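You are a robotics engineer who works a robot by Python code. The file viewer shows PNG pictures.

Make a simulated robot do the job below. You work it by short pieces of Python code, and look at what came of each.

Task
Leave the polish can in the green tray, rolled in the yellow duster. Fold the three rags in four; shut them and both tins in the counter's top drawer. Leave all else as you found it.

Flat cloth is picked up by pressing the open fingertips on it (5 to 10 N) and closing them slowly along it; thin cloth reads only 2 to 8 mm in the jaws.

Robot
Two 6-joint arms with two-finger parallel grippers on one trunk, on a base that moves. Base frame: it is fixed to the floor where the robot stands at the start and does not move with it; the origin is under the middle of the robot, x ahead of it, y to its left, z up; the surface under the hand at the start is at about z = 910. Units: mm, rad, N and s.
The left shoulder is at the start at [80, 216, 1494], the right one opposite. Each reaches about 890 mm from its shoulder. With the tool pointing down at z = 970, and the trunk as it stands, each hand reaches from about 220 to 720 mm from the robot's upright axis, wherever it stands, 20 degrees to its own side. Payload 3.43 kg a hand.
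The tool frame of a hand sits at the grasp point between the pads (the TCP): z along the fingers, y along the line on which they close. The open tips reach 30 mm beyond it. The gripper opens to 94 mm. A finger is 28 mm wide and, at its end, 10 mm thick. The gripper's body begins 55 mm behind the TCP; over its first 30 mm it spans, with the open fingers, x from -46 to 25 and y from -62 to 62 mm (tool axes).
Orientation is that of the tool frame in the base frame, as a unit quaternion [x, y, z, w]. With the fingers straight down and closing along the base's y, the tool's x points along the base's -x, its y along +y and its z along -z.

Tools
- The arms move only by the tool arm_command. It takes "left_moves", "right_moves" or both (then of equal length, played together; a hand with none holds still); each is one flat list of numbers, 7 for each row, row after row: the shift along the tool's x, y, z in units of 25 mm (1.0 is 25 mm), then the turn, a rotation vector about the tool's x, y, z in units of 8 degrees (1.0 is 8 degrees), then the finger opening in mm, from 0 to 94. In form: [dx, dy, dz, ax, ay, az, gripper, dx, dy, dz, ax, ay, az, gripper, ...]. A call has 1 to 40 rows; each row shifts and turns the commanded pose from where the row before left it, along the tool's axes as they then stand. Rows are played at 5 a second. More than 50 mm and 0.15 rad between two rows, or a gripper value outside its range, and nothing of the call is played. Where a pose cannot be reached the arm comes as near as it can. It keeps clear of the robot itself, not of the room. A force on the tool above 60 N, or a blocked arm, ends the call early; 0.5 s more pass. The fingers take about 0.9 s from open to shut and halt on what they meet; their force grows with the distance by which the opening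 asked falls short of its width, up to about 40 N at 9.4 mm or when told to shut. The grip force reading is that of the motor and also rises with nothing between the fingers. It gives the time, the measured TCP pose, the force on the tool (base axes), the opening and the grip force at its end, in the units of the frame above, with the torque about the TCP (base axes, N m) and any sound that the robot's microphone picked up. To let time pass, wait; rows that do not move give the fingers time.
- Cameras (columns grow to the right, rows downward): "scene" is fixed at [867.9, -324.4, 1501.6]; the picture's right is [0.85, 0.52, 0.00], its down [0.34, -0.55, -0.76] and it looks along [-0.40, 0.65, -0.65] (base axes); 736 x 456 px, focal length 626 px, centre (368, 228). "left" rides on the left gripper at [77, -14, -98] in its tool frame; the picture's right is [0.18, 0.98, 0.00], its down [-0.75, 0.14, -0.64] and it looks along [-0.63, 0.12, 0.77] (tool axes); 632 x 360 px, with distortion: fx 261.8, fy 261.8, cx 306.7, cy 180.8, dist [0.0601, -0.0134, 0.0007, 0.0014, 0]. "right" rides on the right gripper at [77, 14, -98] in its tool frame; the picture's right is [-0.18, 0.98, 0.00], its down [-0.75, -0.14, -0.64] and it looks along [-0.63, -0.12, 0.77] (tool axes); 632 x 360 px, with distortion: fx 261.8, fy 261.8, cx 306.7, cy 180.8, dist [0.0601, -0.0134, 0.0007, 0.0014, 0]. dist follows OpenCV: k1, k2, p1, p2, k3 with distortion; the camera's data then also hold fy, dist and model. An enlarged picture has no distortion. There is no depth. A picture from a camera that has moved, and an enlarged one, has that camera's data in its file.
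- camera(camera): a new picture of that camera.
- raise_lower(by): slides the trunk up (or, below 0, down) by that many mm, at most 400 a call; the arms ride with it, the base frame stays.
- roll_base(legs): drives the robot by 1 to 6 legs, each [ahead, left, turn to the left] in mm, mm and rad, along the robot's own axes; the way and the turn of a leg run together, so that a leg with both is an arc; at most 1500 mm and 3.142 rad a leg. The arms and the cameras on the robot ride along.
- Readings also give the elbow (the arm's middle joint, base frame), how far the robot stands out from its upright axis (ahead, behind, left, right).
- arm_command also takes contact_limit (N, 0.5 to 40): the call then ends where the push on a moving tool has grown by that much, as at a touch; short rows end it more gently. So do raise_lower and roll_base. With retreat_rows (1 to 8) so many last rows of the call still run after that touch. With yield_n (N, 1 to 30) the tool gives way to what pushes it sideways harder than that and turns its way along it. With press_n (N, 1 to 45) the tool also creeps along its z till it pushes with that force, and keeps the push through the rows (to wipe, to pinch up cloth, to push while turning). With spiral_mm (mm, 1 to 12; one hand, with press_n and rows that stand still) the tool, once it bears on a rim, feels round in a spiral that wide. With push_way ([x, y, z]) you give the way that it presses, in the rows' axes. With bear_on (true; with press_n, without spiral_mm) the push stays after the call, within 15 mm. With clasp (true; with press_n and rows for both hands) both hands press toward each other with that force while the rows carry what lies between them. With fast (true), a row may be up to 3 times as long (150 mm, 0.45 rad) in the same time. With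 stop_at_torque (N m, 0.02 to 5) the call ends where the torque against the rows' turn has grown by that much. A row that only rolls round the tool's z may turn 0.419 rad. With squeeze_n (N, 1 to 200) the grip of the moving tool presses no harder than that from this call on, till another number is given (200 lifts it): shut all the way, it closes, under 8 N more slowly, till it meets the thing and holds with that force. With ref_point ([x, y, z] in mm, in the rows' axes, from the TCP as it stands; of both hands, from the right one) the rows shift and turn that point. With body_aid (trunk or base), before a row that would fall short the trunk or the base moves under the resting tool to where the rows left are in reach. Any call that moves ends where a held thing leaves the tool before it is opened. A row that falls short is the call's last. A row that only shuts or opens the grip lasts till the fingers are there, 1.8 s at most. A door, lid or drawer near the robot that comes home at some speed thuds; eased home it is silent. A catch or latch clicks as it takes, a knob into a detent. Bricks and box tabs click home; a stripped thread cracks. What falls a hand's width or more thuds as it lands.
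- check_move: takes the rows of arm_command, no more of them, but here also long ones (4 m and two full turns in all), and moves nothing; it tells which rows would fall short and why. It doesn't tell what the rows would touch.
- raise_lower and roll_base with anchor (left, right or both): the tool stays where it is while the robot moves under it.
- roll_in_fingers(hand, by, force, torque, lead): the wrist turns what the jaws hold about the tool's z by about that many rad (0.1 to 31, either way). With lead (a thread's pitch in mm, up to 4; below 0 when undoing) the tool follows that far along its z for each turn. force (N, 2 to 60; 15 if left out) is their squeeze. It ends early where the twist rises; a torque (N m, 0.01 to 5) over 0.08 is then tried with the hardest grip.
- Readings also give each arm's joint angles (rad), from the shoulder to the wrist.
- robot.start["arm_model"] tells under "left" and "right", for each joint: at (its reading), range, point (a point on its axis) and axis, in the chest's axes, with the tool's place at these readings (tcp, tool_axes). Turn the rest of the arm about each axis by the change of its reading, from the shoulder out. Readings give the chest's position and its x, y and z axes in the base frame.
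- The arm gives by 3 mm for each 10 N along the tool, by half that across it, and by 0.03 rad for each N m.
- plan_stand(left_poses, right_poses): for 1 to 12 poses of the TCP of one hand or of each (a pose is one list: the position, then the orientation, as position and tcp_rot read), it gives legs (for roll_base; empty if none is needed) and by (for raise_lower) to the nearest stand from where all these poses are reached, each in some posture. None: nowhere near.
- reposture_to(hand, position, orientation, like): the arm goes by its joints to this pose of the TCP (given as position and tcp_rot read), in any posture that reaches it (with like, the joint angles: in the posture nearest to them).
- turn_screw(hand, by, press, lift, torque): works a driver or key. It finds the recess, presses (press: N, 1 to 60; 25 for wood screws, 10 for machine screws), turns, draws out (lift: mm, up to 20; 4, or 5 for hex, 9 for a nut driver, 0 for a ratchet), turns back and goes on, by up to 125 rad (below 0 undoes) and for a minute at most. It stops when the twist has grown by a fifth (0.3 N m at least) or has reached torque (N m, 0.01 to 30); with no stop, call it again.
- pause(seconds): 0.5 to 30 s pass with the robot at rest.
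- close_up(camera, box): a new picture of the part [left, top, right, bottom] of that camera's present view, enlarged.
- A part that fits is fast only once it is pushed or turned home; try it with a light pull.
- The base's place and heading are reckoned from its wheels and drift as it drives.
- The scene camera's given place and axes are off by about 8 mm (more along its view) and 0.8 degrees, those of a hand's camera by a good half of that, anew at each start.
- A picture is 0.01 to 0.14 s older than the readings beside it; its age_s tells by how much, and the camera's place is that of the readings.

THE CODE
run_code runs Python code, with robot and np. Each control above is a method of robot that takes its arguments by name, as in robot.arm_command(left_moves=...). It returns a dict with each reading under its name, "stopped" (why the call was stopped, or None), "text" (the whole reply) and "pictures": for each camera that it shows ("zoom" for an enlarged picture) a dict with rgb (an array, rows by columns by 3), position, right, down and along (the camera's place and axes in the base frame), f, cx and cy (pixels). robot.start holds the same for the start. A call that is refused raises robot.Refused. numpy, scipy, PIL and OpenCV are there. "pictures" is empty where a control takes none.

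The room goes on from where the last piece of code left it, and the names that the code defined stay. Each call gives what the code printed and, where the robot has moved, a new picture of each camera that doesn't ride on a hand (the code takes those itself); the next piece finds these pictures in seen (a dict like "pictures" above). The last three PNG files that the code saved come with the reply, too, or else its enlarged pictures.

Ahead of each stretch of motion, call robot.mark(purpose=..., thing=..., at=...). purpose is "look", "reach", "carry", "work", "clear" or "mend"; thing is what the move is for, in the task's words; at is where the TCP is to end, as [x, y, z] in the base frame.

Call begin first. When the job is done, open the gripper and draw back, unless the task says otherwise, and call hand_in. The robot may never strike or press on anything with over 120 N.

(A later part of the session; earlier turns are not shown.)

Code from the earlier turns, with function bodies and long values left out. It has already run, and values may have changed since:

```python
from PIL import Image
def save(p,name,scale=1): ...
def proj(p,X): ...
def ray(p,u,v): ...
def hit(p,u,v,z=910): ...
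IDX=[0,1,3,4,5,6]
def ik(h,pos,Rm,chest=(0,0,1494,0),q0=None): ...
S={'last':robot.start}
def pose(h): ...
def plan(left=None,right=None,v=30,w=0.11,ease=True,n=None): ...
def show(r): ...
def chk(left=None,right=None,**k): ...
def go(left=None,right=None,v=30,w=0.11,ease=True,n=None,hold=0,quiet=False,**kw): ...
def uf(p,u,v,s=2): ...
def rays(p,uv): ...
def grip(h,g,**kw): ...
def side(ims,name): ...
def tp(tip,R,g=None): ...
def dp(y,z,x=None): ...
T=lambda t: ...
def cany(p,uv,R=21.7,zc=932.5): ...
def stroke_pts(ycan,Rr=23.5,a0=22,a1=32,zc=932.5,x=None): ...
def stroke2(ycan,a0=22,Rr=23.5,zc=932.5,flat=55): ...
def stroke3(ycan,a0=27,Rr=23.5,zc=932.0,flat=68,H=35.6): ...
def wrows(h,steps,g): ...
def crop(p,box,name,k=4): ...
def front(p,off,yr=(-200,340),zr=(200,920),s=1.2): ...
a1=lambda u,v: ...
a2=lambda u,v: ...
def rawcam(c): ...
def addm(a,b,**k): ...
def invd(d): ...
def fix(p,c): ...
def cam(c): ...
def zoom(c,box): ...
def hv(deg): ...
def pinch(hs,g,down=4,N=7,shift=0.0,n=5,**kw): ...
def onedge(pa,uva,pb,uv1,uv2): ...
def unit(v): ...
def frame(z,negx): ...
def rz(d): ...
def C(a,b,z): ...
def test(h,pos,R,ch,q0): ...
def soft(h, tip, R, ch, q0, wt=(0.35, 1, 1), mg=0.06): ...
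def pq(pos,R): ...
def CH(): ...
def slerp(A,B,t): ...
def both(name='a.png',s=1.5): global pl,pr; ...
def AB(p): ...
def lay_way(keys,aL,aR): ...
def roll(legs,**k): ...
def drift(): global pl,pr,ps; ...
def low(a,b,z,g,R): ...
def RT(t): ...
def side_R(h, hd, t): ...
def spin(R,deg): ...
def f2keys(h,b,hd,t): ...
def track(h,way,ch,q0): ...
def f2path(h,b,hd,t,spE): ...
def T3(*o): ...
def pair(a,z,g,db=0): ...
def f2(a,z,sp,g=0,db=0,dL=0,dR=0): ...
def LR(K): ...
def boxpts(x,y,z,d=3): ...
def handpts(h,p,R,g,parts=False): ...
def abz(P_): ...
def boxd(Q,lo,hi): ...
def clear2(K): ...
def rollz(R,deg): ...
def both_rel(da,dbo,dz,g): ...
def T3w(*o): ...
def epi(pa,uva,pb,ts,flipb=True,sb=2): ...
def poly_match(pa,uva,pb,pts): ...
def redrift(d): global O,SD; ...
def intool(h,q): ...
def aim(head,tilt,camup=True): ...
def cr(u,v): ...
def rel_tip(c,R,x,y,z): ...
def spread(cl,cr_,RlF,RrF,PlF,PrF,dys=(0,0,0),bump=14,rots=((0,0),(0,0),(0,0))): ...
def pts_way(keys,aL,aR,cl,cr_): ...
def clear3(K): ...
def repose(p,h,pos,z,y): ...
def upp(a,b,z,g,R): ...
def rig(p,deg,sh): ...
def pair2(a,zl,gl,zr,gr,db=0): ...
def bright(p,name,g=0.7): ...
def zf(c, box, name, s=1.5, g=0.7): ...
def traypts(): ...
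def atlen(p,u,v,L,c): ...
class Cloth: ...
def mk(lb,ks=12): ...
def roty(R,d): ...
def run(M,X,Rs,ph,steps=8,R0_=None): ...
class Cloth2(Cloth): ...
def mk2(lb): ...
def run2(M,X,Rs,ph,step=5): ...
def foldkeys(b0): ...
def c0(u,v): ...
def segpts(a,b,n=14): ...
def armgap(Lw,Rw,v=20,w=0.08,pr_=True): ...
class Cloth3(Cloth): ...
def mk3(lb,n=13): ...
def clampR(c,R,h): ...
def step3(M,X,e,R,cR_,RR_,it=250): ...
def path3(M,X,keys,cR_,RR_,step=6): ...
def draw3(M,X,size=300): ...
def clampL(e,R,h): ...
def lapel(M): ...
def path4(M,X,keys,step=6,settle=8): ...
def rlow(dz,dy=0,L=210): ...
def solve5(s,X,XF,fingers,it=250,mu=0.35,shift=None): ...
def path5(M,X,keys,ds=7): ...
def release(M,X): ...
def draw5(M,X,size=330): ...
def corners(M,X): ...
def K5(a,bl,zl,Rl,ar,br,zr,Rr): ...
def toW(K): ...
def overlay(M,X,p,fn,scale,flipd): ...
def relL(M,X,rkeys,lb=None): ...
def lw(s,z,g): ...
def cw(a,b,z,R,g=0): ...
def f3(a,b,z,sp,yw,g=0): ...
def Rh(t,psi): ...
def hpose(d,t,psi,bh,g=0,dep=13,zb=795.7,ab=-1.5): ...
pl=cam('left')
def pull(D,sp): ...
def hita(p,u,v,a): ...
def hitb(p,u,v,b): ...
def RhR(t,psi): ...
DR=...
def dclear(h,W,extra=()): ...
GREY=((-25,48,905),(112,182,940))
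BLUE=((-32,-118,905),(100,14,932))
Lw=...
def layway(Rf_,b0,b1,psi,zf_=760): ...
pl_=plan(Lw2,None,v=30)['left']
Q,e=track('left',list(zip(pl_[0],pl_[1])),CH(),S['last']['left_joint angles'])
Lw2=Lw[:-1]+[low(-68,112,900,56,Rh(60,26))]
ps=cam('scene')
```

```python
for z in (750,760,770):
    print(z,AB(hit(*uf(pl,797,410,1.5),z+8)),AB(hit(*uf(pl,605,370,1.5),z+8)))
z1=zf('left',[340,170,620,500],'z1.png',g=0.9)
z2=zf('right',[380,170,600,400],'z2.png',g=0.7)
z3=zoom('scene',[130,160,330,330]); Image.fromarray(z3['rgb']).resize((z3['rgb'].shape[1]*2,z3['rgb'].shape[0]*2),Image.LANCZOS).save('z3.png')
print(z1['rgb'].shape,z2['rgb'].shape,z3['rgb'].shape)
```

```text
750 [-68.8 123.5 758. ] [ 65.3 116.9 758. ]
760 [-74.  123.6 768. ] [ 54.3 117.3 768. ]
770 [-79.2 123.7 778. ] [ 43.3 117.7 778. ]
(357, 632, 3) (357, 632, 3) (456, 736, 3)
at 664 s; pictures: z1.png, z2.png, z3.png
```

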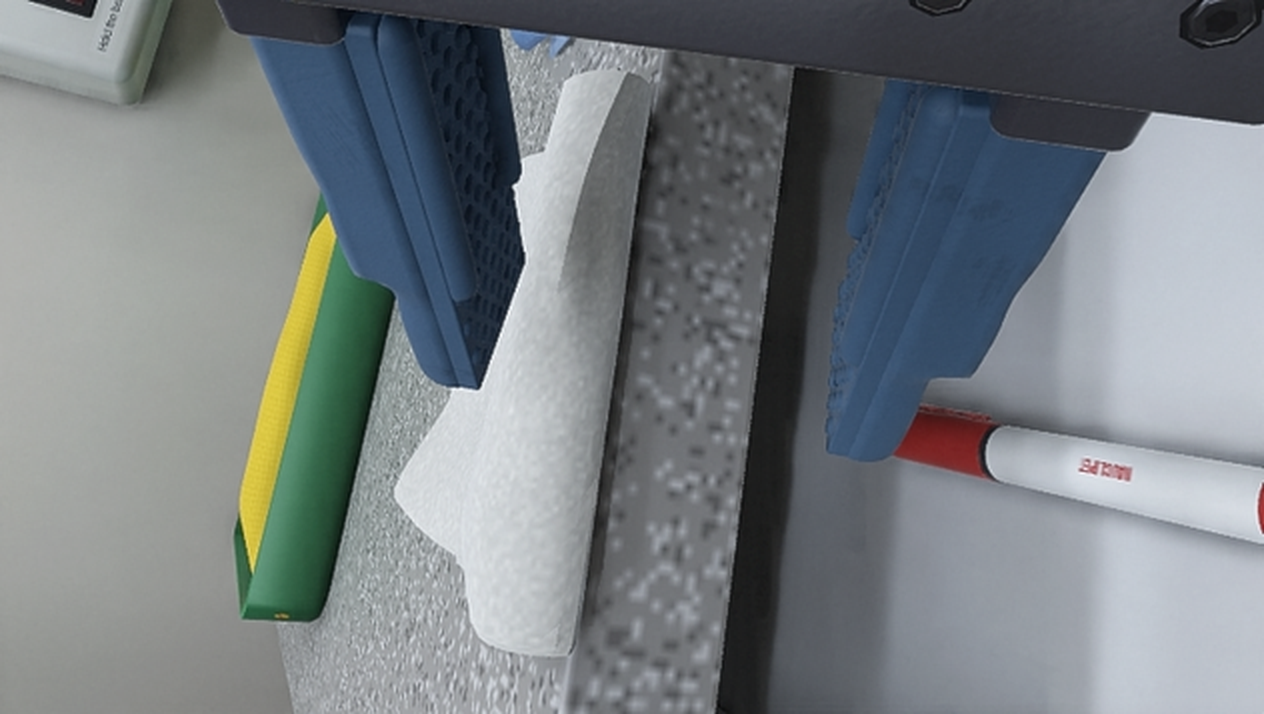

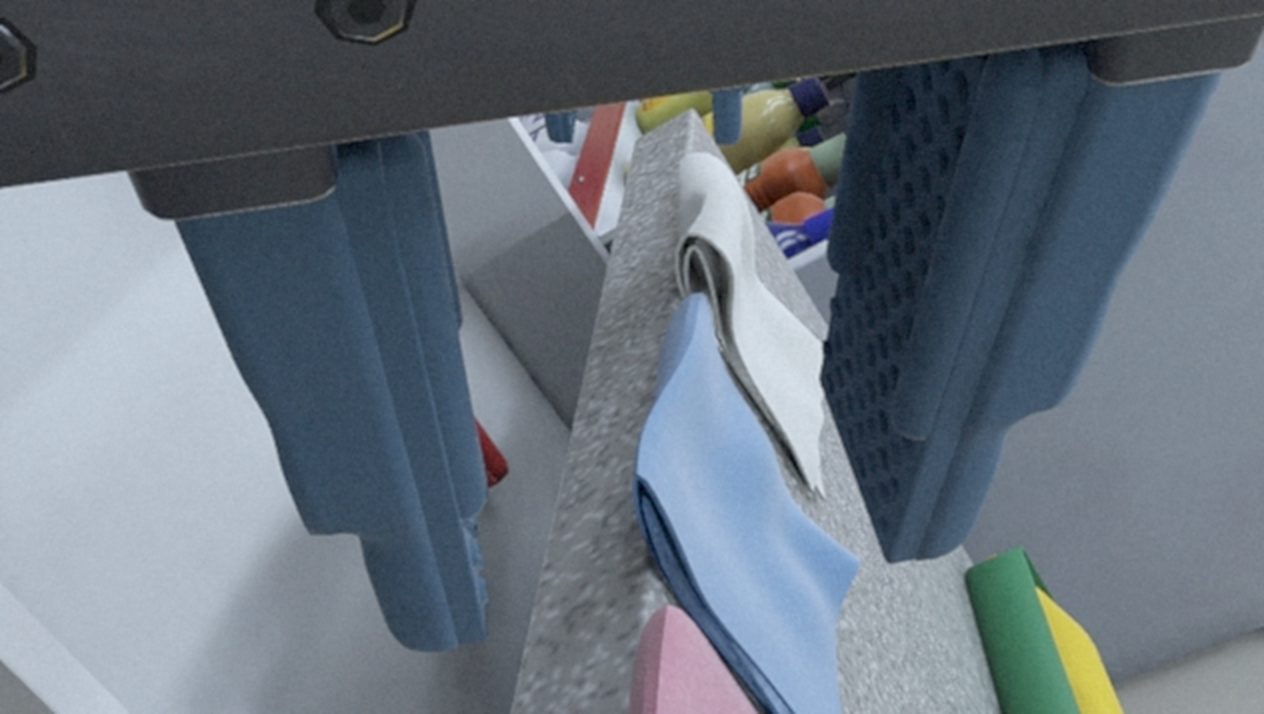

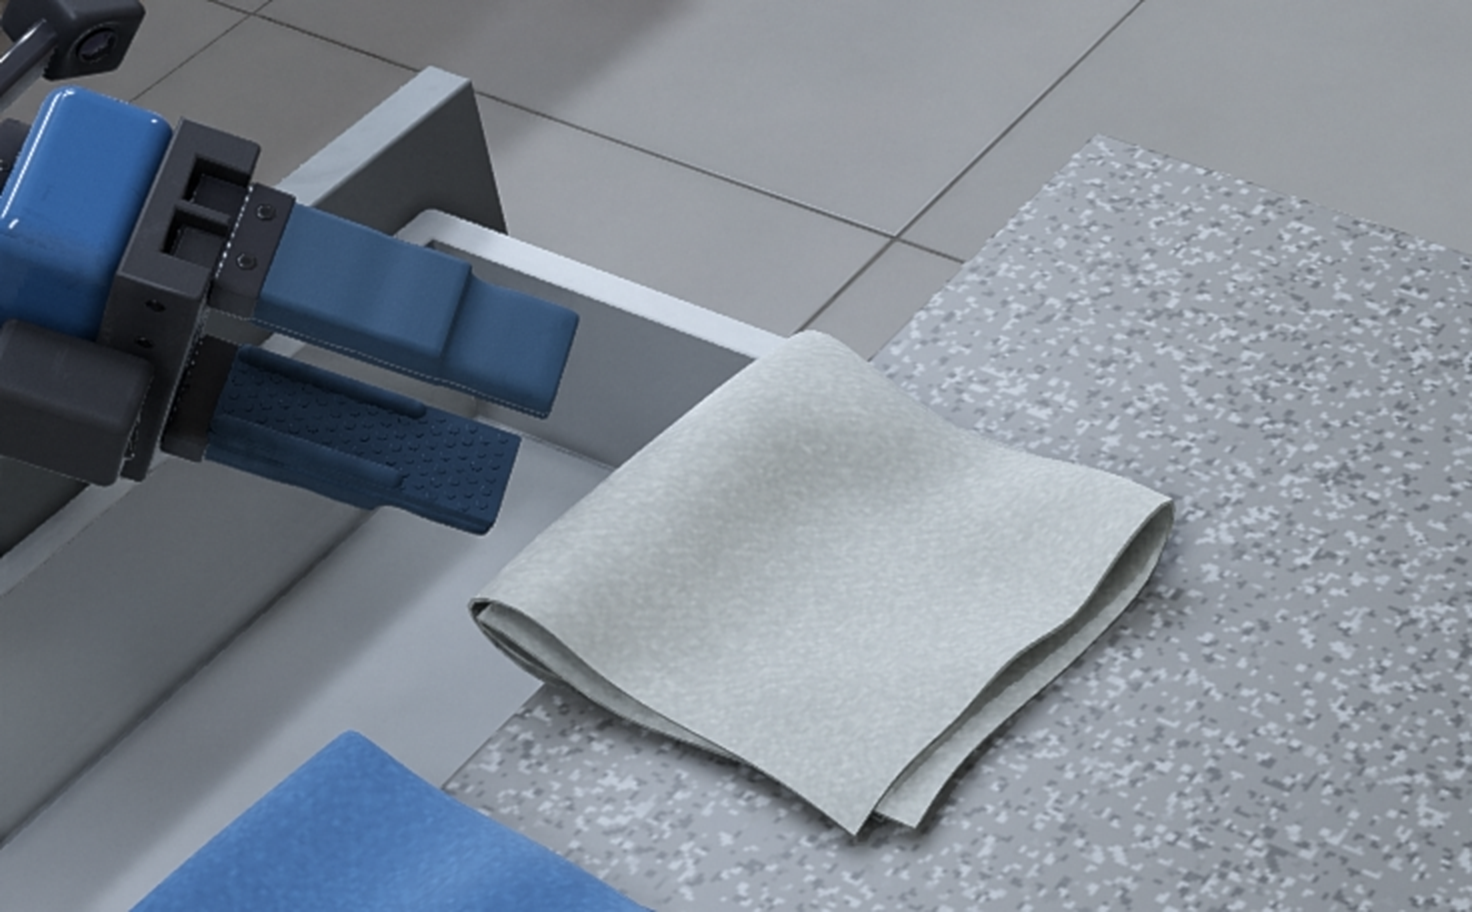

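```python
o=np.array(pl['position']); d1=ray(*uf(pl,797,410,1.5)); d2=ray(*uf(pl,612,370,1.5)); n=np.cross(d1,d2); n/=np.linalg.norm(n)
o2=np.array(z2['position']); d=ray(*uf(z2,497,470)); q=o2+d*((o-o2)@n)/(d@n); print('cap end',AB(q),'cam',AB(o),AB(o2))
# wall/floor junction at the left wall: right cam two points, scene cam two points
def plane(p,a,b):
    n=np.cross(ray(*a),ray(*b)); n/=np.linalg.norm(n); return np.array(p['position']),n
o3,n3=plane(z2,uf(z2,467,283),uf(z2,570,428))
for uv in ((525,437),(600,466)):
    d=ray(z3,uv[0]/2,uv[1]/2); o=np.array(z3['position']); print('junction',AB(o+d*((o3-o)@n3)/(d@n3)))
for z in (745,752,760,768):
    print(z,'left wall foot by right cam',AB(hit(*uf(z2,467,283),z)),AB(hit(*uf(z2,570,428),z)),'scene',AB(hit(z3,525/2,437/2,z)), 'left cam',AB(hit(*uf(pl,520,497,1.5),z)),AB(hit(*uf(pl,590,538,1.5),z)))
z4=zf('left',[500,300,948,540],'z1.png',g=0.9)
print('grey nose right end',T3((z3,470/2,603/2),uf(z2,680,255),uf(z1,640,78)))
print('grey nose left end',T3((z3,800/2,335/2),uf(z1,520,657)))
```

```text
cap end [ 54.2 116.2 771.1] cam [-189.4  125.7  989.6] [-160.4 -374.6 1023.8]
junction [-187.3  231.8  766.4]
junction [-157.1  232.5  766. ]
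745 left wall foot by right cam [  9.7 279.8 745. ] [122.2 278.4 745. ] scene [-206.1  248.5  745. ] left cam [186.6 250.6 745. ] [ 82.2 243.2 745. ]
752 left wall foot by right cam [  5.4 263.4 752. ] [115.1 262.  752. ] scene [-199.9  243.   752. ] left cam [175.8 247.  752. ] [ 74.5 239.8 752. ]
760 left wall foot by right cam [  0.5 244.6 760. ] [107.  243.3 760. ] scene [-192.9  236.8  760. ] left cam [163.5 242.9 760. ] [ 65.6 236.  760. ]
768 left wall foot by right cam [ -4.3 225.8 768. ] [ 98.9 224.5 768. ] scene [-185.9  230.6  768. ] left cam [151.2 238.8 768. ] [ 56.7 232.1 768. ]
grey nose right end ([-20.0, 53.4, 921.5], [3.7, 3.3, 1.2])
grey nose left end ([-11.4, 176.0, 922.3], [0.3, 0.3])
at 664 s; pictures: z1.png
```

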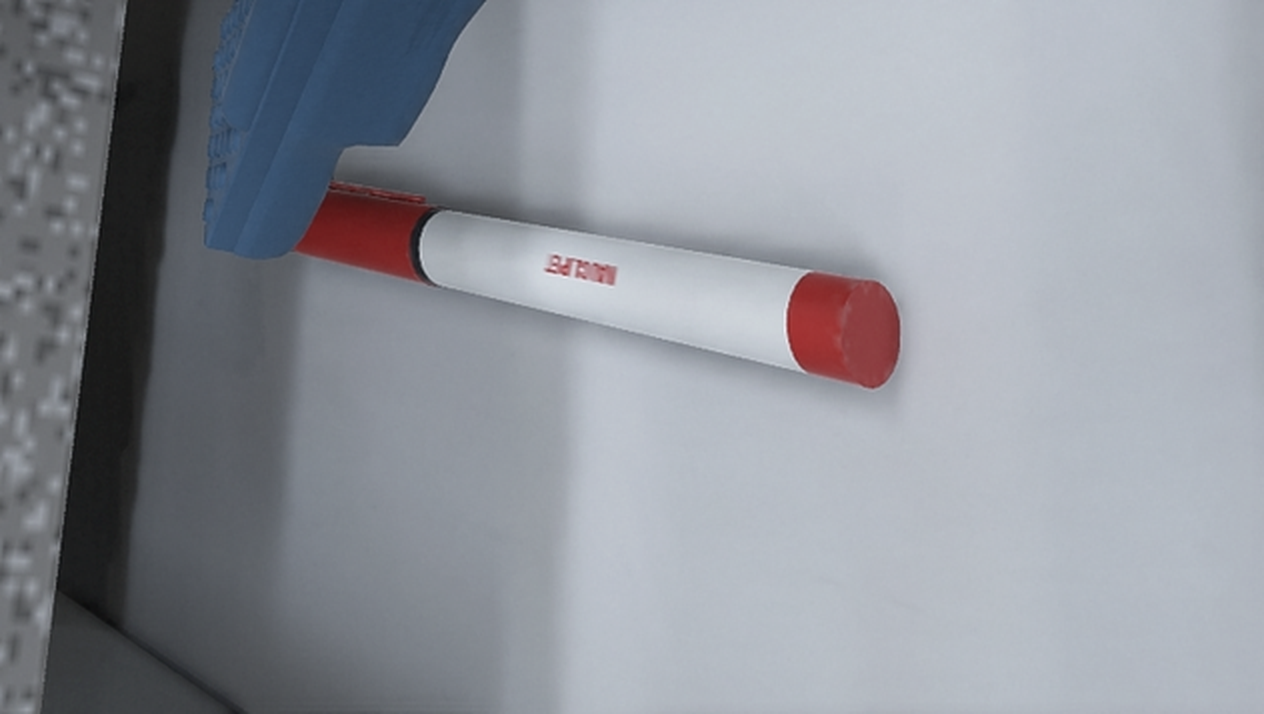

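```python
ps=cam('scene')
print('floor corner',AB(hit(ps,360/2,476/2,763)),'front wall foot',AB(hit(ps,150/2,672/2,763)),AB(hit(ps,20/2,790/2,763)))
print('top inner corner',AB(hit(ps,349/2,412/2,833)), 'panel top corners',AB(hit(ps,346/2,346/2,865)),AB(hit(ps,359/2,350/2,865)))
for n_,uv,z in (('far R top',(857,835),916),('far R low',(917,826),912),('far L',(1173,500),922),('nose R',(470,603),921),('nose L',(800,335),922)):
    print(n_,AB(hit(z3,uv[0]/2,uv[1]/2,z)))
z5=zoom('scene',[0,200,240,456]); Image.fromarray(z5['rgb']).resize((z5['rgb'].shape[1]*2,z5['rgb'].shape[0]*2),Image.LANCZOS).save('z3.png')
# counter edge in this scene picture, as the check of the frame
print('edge',AB(hit(z3,445/2,785/2,910)),AB(hit(z3,1095/2,140/2,910)))
print('edge by left cam',AB(hita(*uf(z1,668,60),0)),AB(hita(*uf(z1,572,700),0)),AB(hit(*uf(z1,668,60),910)),AB(hit(*uf(z1,572,700),910)),'lower edge',AB(hit(*uf(z1,794,75),870)),AB(hit(*uf(z1,720,700),870)))
```

```text
floor corner [-212.9  232.8  763. ] front wall foot [-206.3  -12.8  763. ] [-205.4 -129.3  763. ]
top inner corner [-211.5  237.7  833. ] panel top corners [-242.3  279.3  865. ] [-228.5  279.9  865. ]
far R top [100.7  43.9 916. ]
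far R low [109.   55.3 912. ]
far L [109.9 168.3 922. ]
nose R [-23.8  57.8 921. ]
nose L [-11.8 176.7 922. ]
edge [  1.9  15.4 910. ] [  2.3 299.  910. ]
edge by left cam [  0.   36.1 906.2] [ -0.  187.3 904.1] [ -8.5  40.2 910. ] [-13.  183.1 910. ] lower edge [ -3.4  29.4 870. ] [ -5.7 185.  870. ]
at 664 s; pictures: z3.png
```

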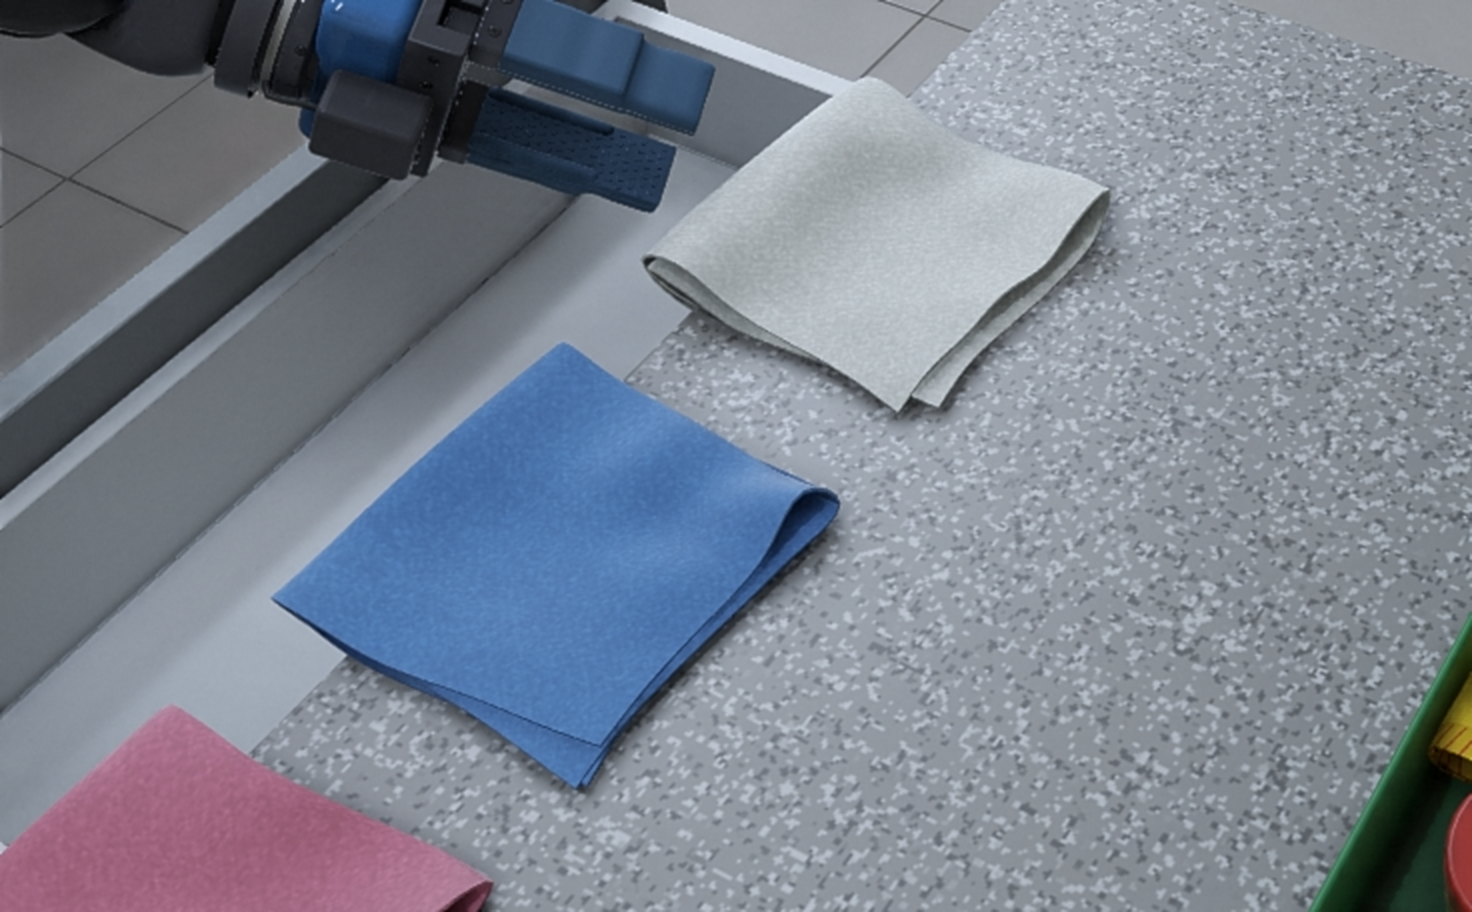

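```python
DR[1]=((-228,-205,740),(-209,255,835)); DR[2]=((-228,236,740),(40,255,835)); DR[4]=((-228,-205,740),(300,255,763))
MARK=((-77,108,763),(56,133,780))
def layC(psi,b0=113,b1=171):
    return [tp(C(-30,b0,945),Rh(62,psi),0),tp(C(-90,b0+15,975),Rh(56,psi),0),tp(C(-135,b1-10,940),Rh(46,psi),0),tp(C(-138,b1,875),Rh(36,psi),0),tp(C(-160,b1,825),Rh(16,psi),0),tp(C(-181,b1,790),Rh(-4,psi),0)]
for t,psi in ((66,12),(66,18),(70,18),(66,26)):
    R=Rh(t,psi)
    W=[low(-12,113,898,50,R),low(-10,113,914,0,R)]+layC(psi)
    print(t,psi); r=chk(left=W,v=40,w=0.14)
    if psi==18 and t==66: dclear('left',W,[MARK,BLUE])
```

```text
66 12
15 rows: left hand would fall short: row 5, 6, 7, 8 (row 5: the arm would meet the robot's body; short by 13.0 mm and 0.017 rad; another posture of the arm reaches the last pose; with body_aid the robot looks for a place from which the rows are in reach)
66 18
14 rows: left hand would fall short: row 5, 6, 7 (row 5: the arm would meet the robot's body; short by 19.0 mm and 0.035 rad; another posture of the arm reaches the last pose; with body_aid the robot looks for a place from which the rows are in reach)
left [ -2. 113. 921.] {'panel': 84, 'front': 101, 'Lw': 123, 'Rw': 237, 'floor': 125, 'slab': 8, 'rail': 52} [108, 47]
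left [-10. 113. 914.] {'panel': 73, 'front': 92, 'Lw': 121, 'Rw': 233, 'floor': 125, 'slab': 6, 'rail': 58} [117, 51]
left [-30. 113. 945.] {'panel': 99, 'front': 119, 'Lw': 151, 'Rw': 258, 'floor': 162, 'slab': 39, 'rail': 93} [154, 79]
left [-90. 128. 975.] {'panel': 106, 'front': 132, 'Lw': 164, 'Rw': 292, 'floor': 201, 'slab': 107, 'rail': 160} [185, 121]
left [-135.  161.  940.] {'panel': 79, 'front': 111, 'Lw': 118, 'Rw': 309, 'floor': 167, 'slab': 130, 'rail': 178} [163, 163]
left [-138.  171.  875.] {'panel': 31, 'front': 63, 'Lw': 64, 'Rw': 298, 'floor': 103, 'slab': 127, 'rail': 165} [111, 151]
left [-160.  171.  825.] {'panel': 11, 'front': 26, 'Lw': 52, 'Rw': 289, 'floor': 55, 'slab': 121, 'rail': 163} [88, 138]
left [-181.  171.  790.] {'panel': 0, 'front': 11, 'Lw': 52, 'Rw': 281, 'floor': 22, 'slab': 110, 'rail': 150} [87, 115]
70 18
15 rows: left hand would fall short: row 6, 7 (row 6: the arm would meet the robot's body; short by 31.0 mm and 0.07 rad; another posture of the arm reaches the last pose; with body_aid the robot looks for a place from which the rows are in reach)
66 26
14 rows: left hand would fall short: row 6, 7 (row 6: the arm would meet the robot's body; short by 14.0 mm and 0.035 rad; another posture of the arm reaches the last pose; with body_aid the robot looks for a place from which the rows are in reach)
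at 664 s; pictures: scene
```

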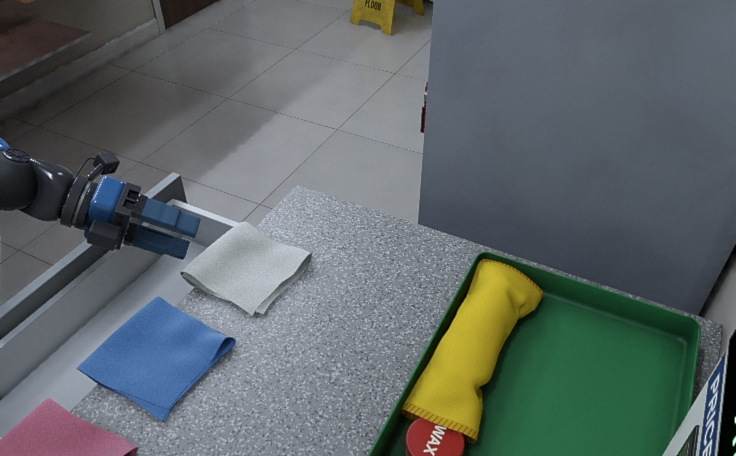

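```python
def elb(h,W,**k):
    pl_=plan(**{h:W},**k)[h]; q=np.array(S['last'][h+'_joint angles']); ch=CH()
    for i,(p,R) in enumerate(zip(pl_[0],pl_[1])):
        q,e,el=ik(h,p,R,ch,q); print(i,AB(p+30*R[:,2]).round(),'elbow',np.round(el-np.array(ch[:3])),'wr',np.round(p-205*R[:,2]-np.array(ch[:3])),np.round(q[IDX],2),round(e,1))
R=Rh(66,12); W=[low(-12,113,898,50,R),low(-10,113,914,0,R)]+layC(12)
elb('left',W,v=40,w=0.14)
def layC(psi,b0=113,b1=171):
    return [tp(C(-26,b0,935),Rh(56,psi),0),tp(C(-70,b0+15,950),Rh(44,psi),0),tp(C(-125,b1-15,925),Rh(36,psi),0),tp(C(-136,b1,875),Rh(32,psi),0),tp(C(-160,b1,825),Rh(12,psi),0),tp(C(-182,b1,790),Rh(-10,psi),0)]
for t,psi in ((66,8),(66,12),(66,16)):
    R=Rh(t,psi)
    W=[low(-12,113,898,50,R),low(-10,113,914,0,R)]+layC(psi)
    print(t,psi); r=chk(left=W,v=25,w=0.09)
    if psi==12: dclear('left',W,[MARK,BLUE]); elb('left',W,v=40,w=0.14)
```

```text
0 [-55. 114. 922.] elbow [ -32.  207. -347.] wr [ 260.  231. -476.] [ 0.07 -0.41  1.68 -1.13 -0.49 -0.52] 0.0
1 [-31. 114. 922.] elbow [ -15.  203. -352.] wr [ 276.  244. -477.] [ 0.13 -0.36  1.65 -1.05 -0.4  -0.6 ] 0.0
2 [ -7. 115. 922.] elbow [   2.  198. -356.] wr [ 287.  267. -482.] [ 0.23 -0.32  1.6  -0.8  -0.22 -0.87] 0.0
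3 [ -6. 113. 916.] elbow [   6.  191. -356.] wr [ 277.  286. -495.] [ 0.33 -0.31  1.55  0.47 -0.09 -2.15] 0.0
4 [-28. 113. 943.] elbow [ -20.  179. -349.] wr [ 262.  285. -455.] [ 0.35 -0.39  1.74  0.2  -0.25 -1.9 ] 0.0
5 [-60. 119. 966.] elbow [ -44.  160. -338.] wr [ 236.  289. -420.] [ 0.42 -0.48  1.91  0.27 -0.4  -2.  ] 0.0
6 [-95. 130. 974.] elbow [ -55.  133. -329.] wr [ 209.  299. -399.] [ 0.55 -0.55  2.01  0.4  -0.54 -2.2 ] 0.0
7 [-129.  154.  953.] elbow [ -37.  107. -328.] wr [ 189.  321. -400.] [ 0.75 -0.55  2.01  0.5  -0.69 -2.42] 0.0
8 [-136.  166.  919.] elbow [ -22.  118. -336.] wr [ 199.  334. -417.] [ 0.77 -0.5   1.93  0.41 -0.75 -2.4 ] 0.0
9 [-138.  171.  876.] elbow [ -10.  137. -344.] wr [ 216.  340. -443.] [ 0.73 -0.43  1.81  0.29 -0.76 -2.31] 0.0
10 [-144.  171.  853.] elbow [  -2.  153. -350.] wr [ 235.  342. -450.] [ 0.67 -0.39  1.75  0.13 -0.84 -2.18] 0.0
11 [-154.  171.  835.] elbow [   8.  166. -354.] wr [ 254.  343. -455.] [ 0.62 -0.34  1.71  0.01 -0.95 -2.09] 0.0
12 [-163.  171.  819.] elbow [  21.  179. -358.] wr [ 274.  344. -462.] [ 0.57 -0.29  1.64 -0.08 -1.06 -2.03] 0.0
13 [-171.  171.  804.] elbow [  39.  193. -361.] wr [ 297.  346. -471.] [ 0.53 -0.23  1.56 -0.16 -1.16 -1.98] 0.0
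14 [-178.  171.  794.] elbow [  55.  203. -363.] wr [ 315.  347. -480.] [ 0.5  -0.17  1.49 -0.21 -1.24 -1.95] 0.0
15 [-181.  171.  790.] elbow [  64.  209. -364.] wr [ 324.  348. -485.] [ 0.48 -0.15  1.44 -0.23 -1.28 -1.94] 0.0
66 8
23 rows: left hand would fall short: row 5, 9, 10, 11, 12 (row 5: the arm can't take that pose from this posture; short by 7.0 mm and 0.035 rad; another posture of the arm reaches the last pose; with body_aid the robot looks for a place from which the rows are in reach)
66 12
22 rows: left hand would fall short: row 9, 10, 11, 12 (row 9: the arm would meet the robot's body; short by 17.0 mm and 0.052 rad; another posture of the arm reaches the last pose; with body_aid the robot looks for a place from which the rows are in reach)
left [ -2. 113. 921.] {'panel': 83, 'front': 101, 'Lw': 118, 'Rw': 254, 'floor': 125, 'slab': 9, 'rail': 53} [108, 57]
left [-10. 113. 914.] {'panel': 73, 'front': 92, 'Lw': 112, 'Rw': 251, 'floor': 127, 'slab': 8, 'rail': 59} [117, 61]
left [-26. 113. 935.] {'panel': 106, 'front': 123, 'Lw': 144, 'Rw': 267, 'floor': 162, 'slab': 33, 'rail': 86} [145, 81]
left [-70. 128. 950.] {'panel': 112, 'front': 134, 'Lw': 145, 'Rw': 295, 'floor': 178, 'slab': 76, 'rail': 129} [161, 107]
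left [-125.  156.  925.] {'panel': 85, 'front': 112, 'Lw': 109, 'Rw': 312, 'floor': 154, 'slab': 117, 'rail': 163} [147, 153]
left [-136.  171.  875.] {'panel': 41, 'front': 67, 'Lw': 63, 'Rw': 310, 'floor': 104, 'slab': 126, 'rail': 163} [112, 153]
left [-160.  171.  825.] {'panel': 21, 'front': 28, 'Lw': 51, 'Rw': 302, 'floor': 57, 'slab': 116, 'rail': 159} [88, 141]
left [-182.  171.  790.] {'panel': 10, 'front': 13, 'Lw': 51, 'Rw': 295, 'floor': 22, 'slab': 96, 'rail': 140} [82, 119]
0 [-55. 114. 922.] elbow [ -32.  207. -347.] wr [ 260.  231. -476.] [ 0.07 -0.41  1.68 -1.13 -0.49 -0.52] 0.0
1 [-31. 114. 922.] elbow [ -15.  203. -352.] wr [ 276.  244. -477.] [ 0.13 -0.36  1.65 -1.05 -0.4  -0.61] 0.0
2 [ -7. 115. 922.] elbow [   2.  198. -356.] wr [ 287.  267. -482.] [ 0.23 -0.32  1.6  -0.8  -0.22 -0.87] 0.0
3 [ -7. 113. 916.] elbow [   5.  190. -356.] wr [ 276.  286. -495.] [ 0.33 -0.32  1.55  0.49 -0.08 -2.17] 0.0
4 [-21. 113. 928.] elbow [  -9.  186. -352.] wr [ 276.  286. -458.] [ 0.33 -0.36  1.71  0.08 -0.31 -1.79] 0.0
5 [-41. 117. 944.] elbow [ -19.  180. -349.] wr [ 273.  290. -417.] [ 0.35 -0.39  1.86  0.04 -0.57 -1.79] 0.0
6 [-73. 129. 950.] elbow [ -26.  168. -346.] wr [ 261.  302. -388.] [ 0.43 -0.42  1.98  0.07 -0.77 -1.89] 0.0
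7 [-112.  148.  936.] elbow [ -29.  147. -341.] wr [ 236.  318. -389.] [ 0.57 -0.46  2.    0.15 -0.85 -2.06] 0.0
8 [-130.  163.  908.] elbow [ -18.  142. -343.] wr [ 230.  334. -407.] [ 0.65 -0.44  1.93  0.18 -0.87 -2.17] 0.0
9 [-138.  171.  871.] elbow [  -5.  150. -348.] wr [ 235.  342. -436.] [ 0.67 -0.4   1.81  0.15 -0.85 -2.19] 0.0
10 [-147.  171.  848.] elbow [   5.  163. -353.] wr [ 253.  343. -444.] [ 0.62 -0.35  1.75  0.03 -0.95 -2.1 ] 0.0
11 [-157.  171.  831.] elbow [  18.  177. -357.] wr [ 273.  344. -452.] [ 0.57 -0.3   1.69 -0.06 -1.06 -2.03] 0.0
12 [-165.  171.  816.] elbow [  35.  190. -361.] wr [ 295.  346. -461.] [ 0.53 -0.24  1.61 -0.14 -1.16 -1.98] 0.0
13 [-173.  171.  803.] elbow [  55.  204. -363.] wr [ 319.  347. -472.] [ 0.49 -0.17  1.51 -0.2  -1.27 -1.95] 0.0
14 [-179.  171.  794.] elbow [  73.  214. -364.] wr [ 338.  349. -483.] [ 0.46 -0.12  1.42 -0.25 -1.34 -1.93] 0.0
15 [-182.  171.  790.] elbow [  83.  219. -364.] wr [ 347.  349. -488.] [ 0.45 -0.09  1.37 -0.27 -1.37 -1.92] 0.0
66 16
22 rows: left hand would fall short: row 9, 10, 11, 12 (row 9: the arm would meet the robot's body; short by 15.0 mm and 0.035 rad; another posture of the arm reaches the last pose; with body_aid the robot looks for a place from which the rows are in reach)
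at 664 s; pictures: scene
```

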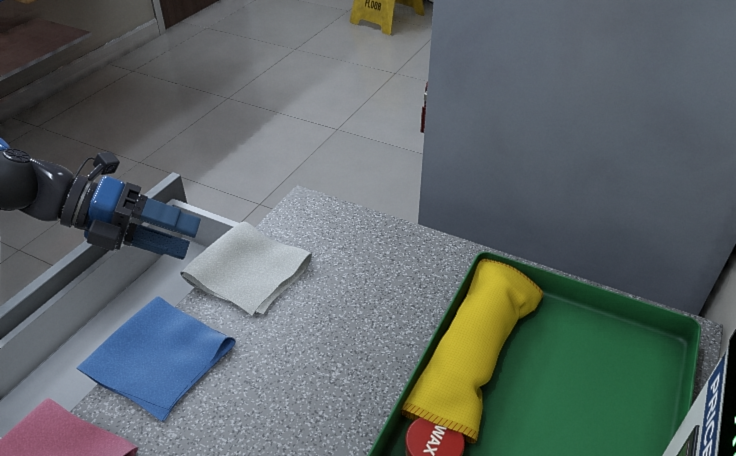

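```python
def layC(psi,p2,b0=113,b1=171):
    return [tp(C(-24,b0,940),Rh(54,psi+2),0),tp(C(-55,b0+3,978),Rh(42,p2-4),0),tp(C(-88,b0+15,985),Rh(30,p2),0),tp(C(-98,b1-12,945),Rh(16,p2-3),0),tp(C(-96,b1,884),Rh(10,psi),0),tp(C(-116,b1,859),Rh(8,psi),0),tp(C(-152,b1,823),Rh(0,psi),0),tp(C(-180,b1,792),Rh(-11,psi),0)]
for t,psi,p2 in ((60,18,26),(60,20,32),(60,24,30)):
    R=Rh(t,psi)
    W=[low(-12,113,898,50,R),low(-10,113,914,0,R)]+layC(psi,p2)
    print(t,psi,p2); r=chk(left=W,v=25,w=0.09)
    if psi==20: dclear('left',W,[MARK,BLUE]); elb('left',W,v=40,w=0.14)
```

```text
60 18 26
21 rows: every row is in reach
60 20 32
21 rows: every row is in reach
left [  1. 113. 920.] {'panel': 99, 'front': 117, 'Lw': 124, 'Rw': 242, 'floor': 124, 'slab': 8, 'rail': 52} [108, 42]
left [-10. 113. 914.] {'panel': 88, 'front': 106, 'Lw': 132, 'Rw': 239, 'floor': 133, 'slab': 6, 'rail': 58} [124, 47]
left [-24. 113. 940.] {'panel': 116, 'front': 132, 'Lw': 149, 'Rw': 255, 'floor': 166, 'slab': 32, 'rail': 86} [149, 67]
left [-55. 116. 978.] {'panel': 143, 'front': 162, 'Lw': 178, 'Rw': 278, 'floor': 203, 'slab': 81, 'rail': 135} [186, 99]
left [-88. 128. 985.] {'panel': 148, 'front': 174, 'Lw': 179, 'Rw': 293, 'floor': 211, 'slab': 106, 'rail': 160} [194, 122]
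left [-98. 159. 945.] {'panel': 131, 'front': 144, 'Lw': 131, 'Rw': 307, 'floor': 173, 'slab': 92, 'rail': 143} [159, 111]
left [-96. 171. 884.] {'panel': 95, 'front': 112, 'Lw': 73, 'Rw': 306, 'floor': 115, 'slab': 73, 'rail': 123} [104, 100]
left [-116.  171.  859.] {'panel': 66, 'front': 83, 'Lw': 59, 'Rw': 298, 'floor': 90, 'slab': 70, 'rail': 122} [85, 106]
left [-152.  171.  823.] {'panel': 30, 'front': 39, 'Lw': 52, 'Rw': 287, 'floor': 55, 'slab': 90, 'rail': 129} [79, 103]
left [-180.  171.  792.] {'panel': 7, 'front': 15, 'Lw': 52, 'Rw': 276, 'floor': 22, 'slab': 92, 'rail': 136} [76, 100]
0 [-55. 114. 922.] elbow [ -32.  207. -347.] wr [ 260.  231. -476.] [ 0.07 -0.41  1.68 -1.13 -0.49 -0.52] 0.0
1 [-23. 114. 922.] elbow [  -6.  207. -354.] wr [ 288.  240. -475.] [ 0.11 -0.34  1.64 -1.03 -0.45 -0.63] 0.0
2 [  0. 113. 921.] elbow [  12.  205. -358.] wr [ 306.  254. -474.] [ 0.16 -0.29  1.6  -0.85 -0.37 -0.81] 0.0
3 [-20. 113. 930.] elbow [  -6.  203. -354.] wr [ 295.  251. -453.] [ 0.15 -0.34  1.71 -0.69 -0.48 -0.99] 0.0
4 [-37. 114. 960.] elbow [ -15.  206. -352.] wr [ 299.  240. -404.] [ 0.1  -0.36  1.89 -0.6  -0.76 -1.14] 0.0
5 [-56. 116. 978.] elbow [ -15.  211. -352.] wr [ 304.  229. -371.] [ 0.05 -0.36  1.99 -0.6  -1.   -1.2 ] 0.0
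6 [-80. 123. 984.] elbow [ -14.  212. -352.] wr [ 305.  227. -353.] [ 0.04 -0.36  2.04 -0.6  -1.17 -1.3 ] 0.0
7 [-92. 134. 980.] elbow [  -2.  209. -355.] wr [ 316.  237. -344.] [ 0.08 -0.32  2.04 -0.56 -1.3  -1.42] 0.0
8 [-97. 154. 954.] elbow [  19.  205. -359.] wr [ 333.  264. -356.] [ 0.18 -0.27  1.96 -0.49 -1.34 -1.58] 0.0
9 [-97. 167. 919.] elbow [  41.  205. -362.] wr [ 347.  295. -378.] [ 0.28 -0.21  1.84 -0.39 -1.33 -1.7 ] 0.0
10 [-98. 171. 878.] elbow [  60.  210. -364.] wr [ 357.  318. -408.] [ 0.34 -0.15  1.7  -0.3  -1.3  -1.78] 0.0
11 [-128.  171.  847.] elbow [  53.  206. -363.] wr [ 343.  318. -438.] [ 0.36 -0.18  1.63 -0.32 -1.27 -1.78] 0.0
12 [-156.  171.  818.] elbow [  58.  209. -363.] wr [ 341.  317. -465.] [ 0.36 -0.16  1.52 -0.35 -1.3  -1.79] 0.0
13 [-173.  171.  800.] elbow [  72.  214. -364.] wr [ 348.  318. -486.] [ 0.35 -0.12  1.42 -0.38 -1.34 -1.79] 0.0
14 [-180.  171.  792.] elbow [  81.  217. -364.] wr [ 354.  318. -496.] [ 0.35 -0.09  1.36 -0.4  -1.36 -1.79] 0.0
60 24 30
21 rows: every row is in reach
at 664 s; pictures: scene
```

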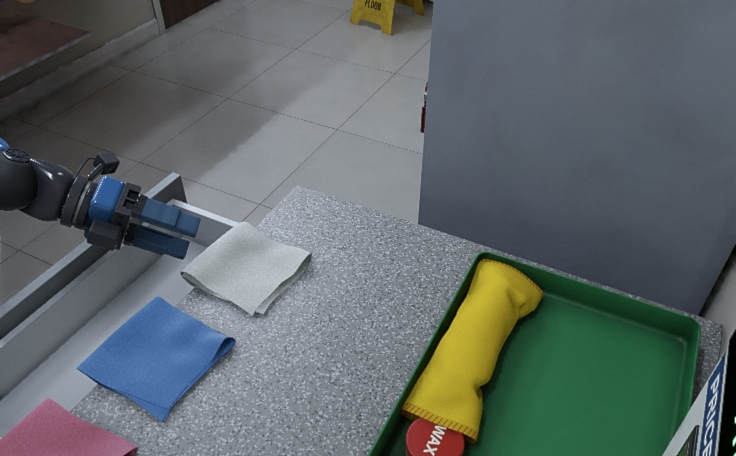

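```python
RG=Rh(60,16)
W=[low(-36,112,899,54,Rh(60,19)),low(-12,112,899,52,RG)]
r=chk(left=W+[low(-10,112,914,0,RG)]+layC(16,26),v=25,w=0.09)
robot.mark(purpose='reach',thing='folded grey rag',at=[float(x) for x in W[-1][0]])
r=go(left=W,v=14,w=0.06)
both('a.png')
z1=zf('left',[300,170,640,500],'z1.png',g=0.9)
z3=zoom('scene',[130,160,330,330]); Image.fromarray(z3['rgb']).resize((z3['rgb'].shape[1]*2,z3['rgb'].shape[0]*2),Image.LANCZOS).save('z3.png')
```

```text
22 rows: every row is in reach
left miss [-0.5 -0.2  0.1] ang 0.4
t 665.6 stopped: None chest [-123.9, -233.6, 1504.7]
  left [342.2, 105.3, 936.5] z [0.81, 0.34, -0.48] y [0.5, 0.04, 0.87] F [-0.6, 0.8, 0.8] open 52.5 gf 0.0
  right [278.1, -263.8, 989.8] z [0.72, 0.48, -0.5] y [-0.42, -0.28, -0.87] F [2.3, -3.1, -2.0] open 45.4 gf 0.1
   left joints allow a turn about the tool's z of [1.745, -4.189]
   stops so far 2
at 666 s; pictures: scene, a.png, z1.png, z3.png
```

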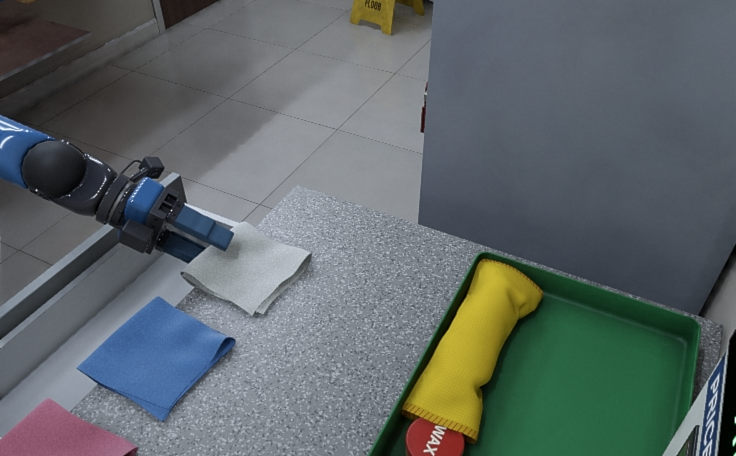

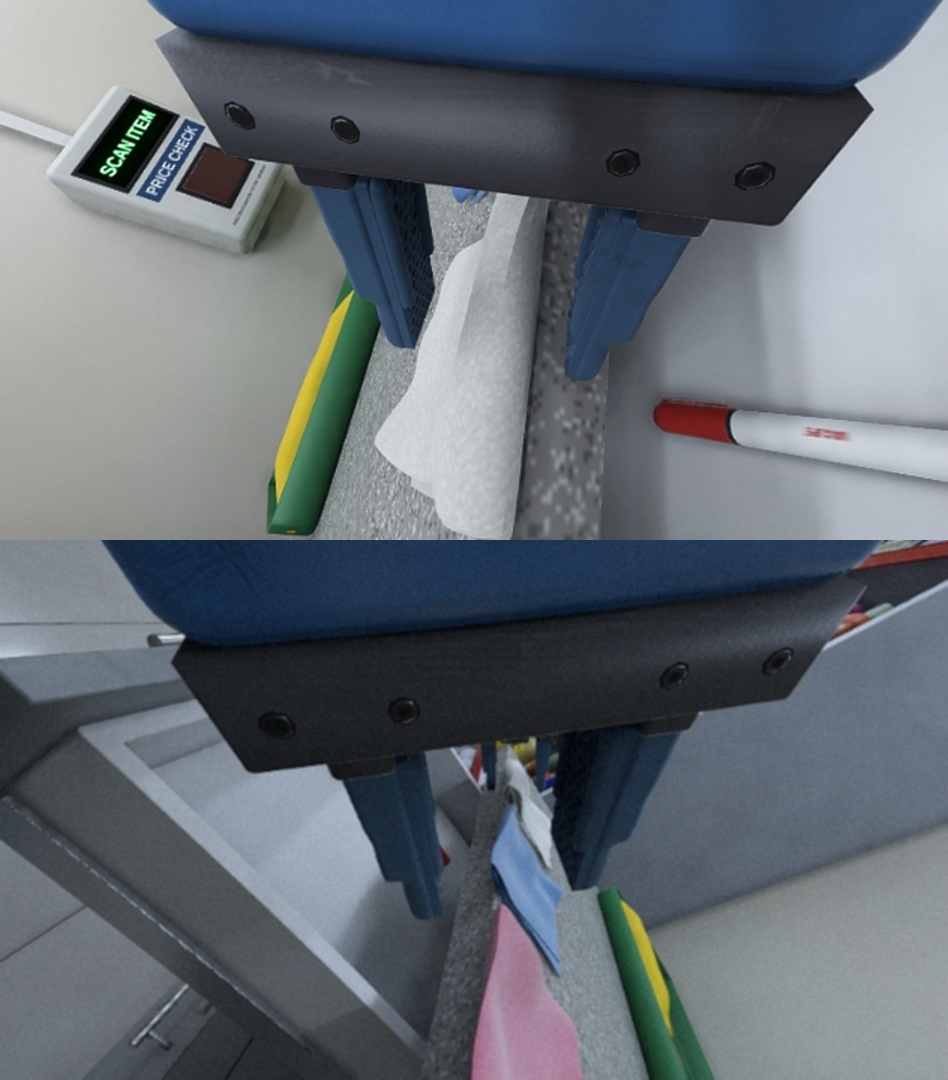

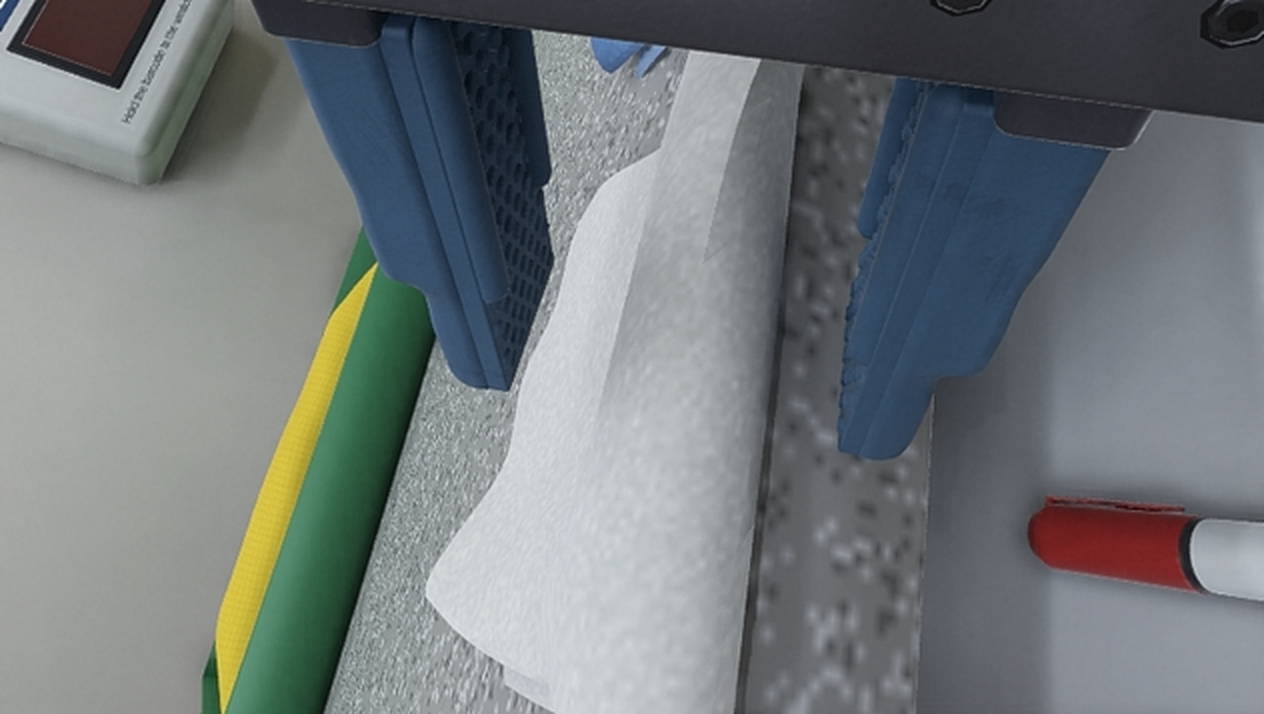

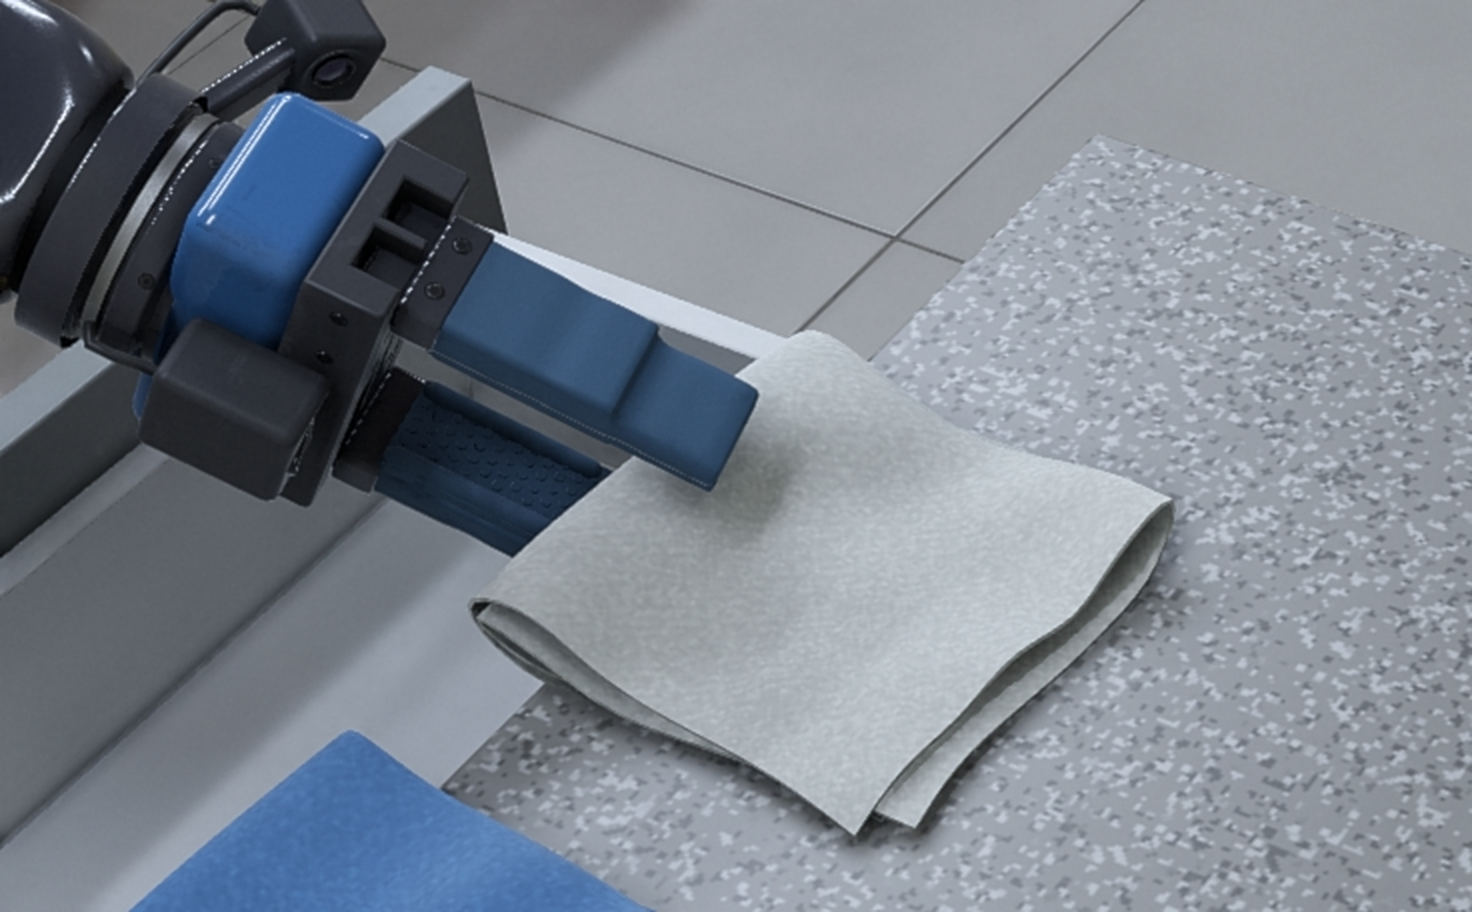

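```python
z2=zf('right',[460,190,560,290],'z2.png',g=0.7)
p,R=pose('left')
from PIL import ImageDraw
I=Image.open('z2.png'); d=ImageDraw.Draw(I); H,Wd=z2['rgb'].shape[:2]
def pf(pic,q,s=2):
    u,v=proj(pic,q)[:2]; H,Wd=pic['rgb'].shape[:2]; return ((Wd-u)*s,(H-v)*s)
for sg in (1,-1):
    for x in (-14,14):
        u,v=pf(z2,p+R@[x,sg*26.2,30]); d.ellipse([u-3,v-3,u+3,v+3],outline='red')
for b in range(-60,301,30):
    u,v=pf(z2,C(0,b,910)); d.ellipse([u-2,v-2,u+2,v+2],outline='yellow')
I.save('z2.png')
print('marker cap',T3(uf(pl,657,414,1.5),uf(z2,0,0)) if False else AB(hit(*uf(pl,660,414,1.5),771)))
print('lower edge',AB(hit(*uf(z1,935,420),870)),AB(hit(*uf(z1,918,700),870)))
```

```text
Traceback (most recent call last):
  File "code309", line 9, in <module>
    u,v=pf(z2,p+R@[x,sg*26.2,30]); d.ellipse([u-3,v-3,u+3,v+3],outline='red')
        ~~^^^^^^^^^^^^^^^^^^^^^^^
  File "code309", line 6, in pf
    u,v=proj(pic,q)[:2]; H,Wd=pic['rgb'].shape[:2]; return ((Wd-u)*s,(H-v)*s)
    ^^^
ValueError: not enough values to unpack (expected 2, got 1)
at 666 s; pictures: z2.png
```

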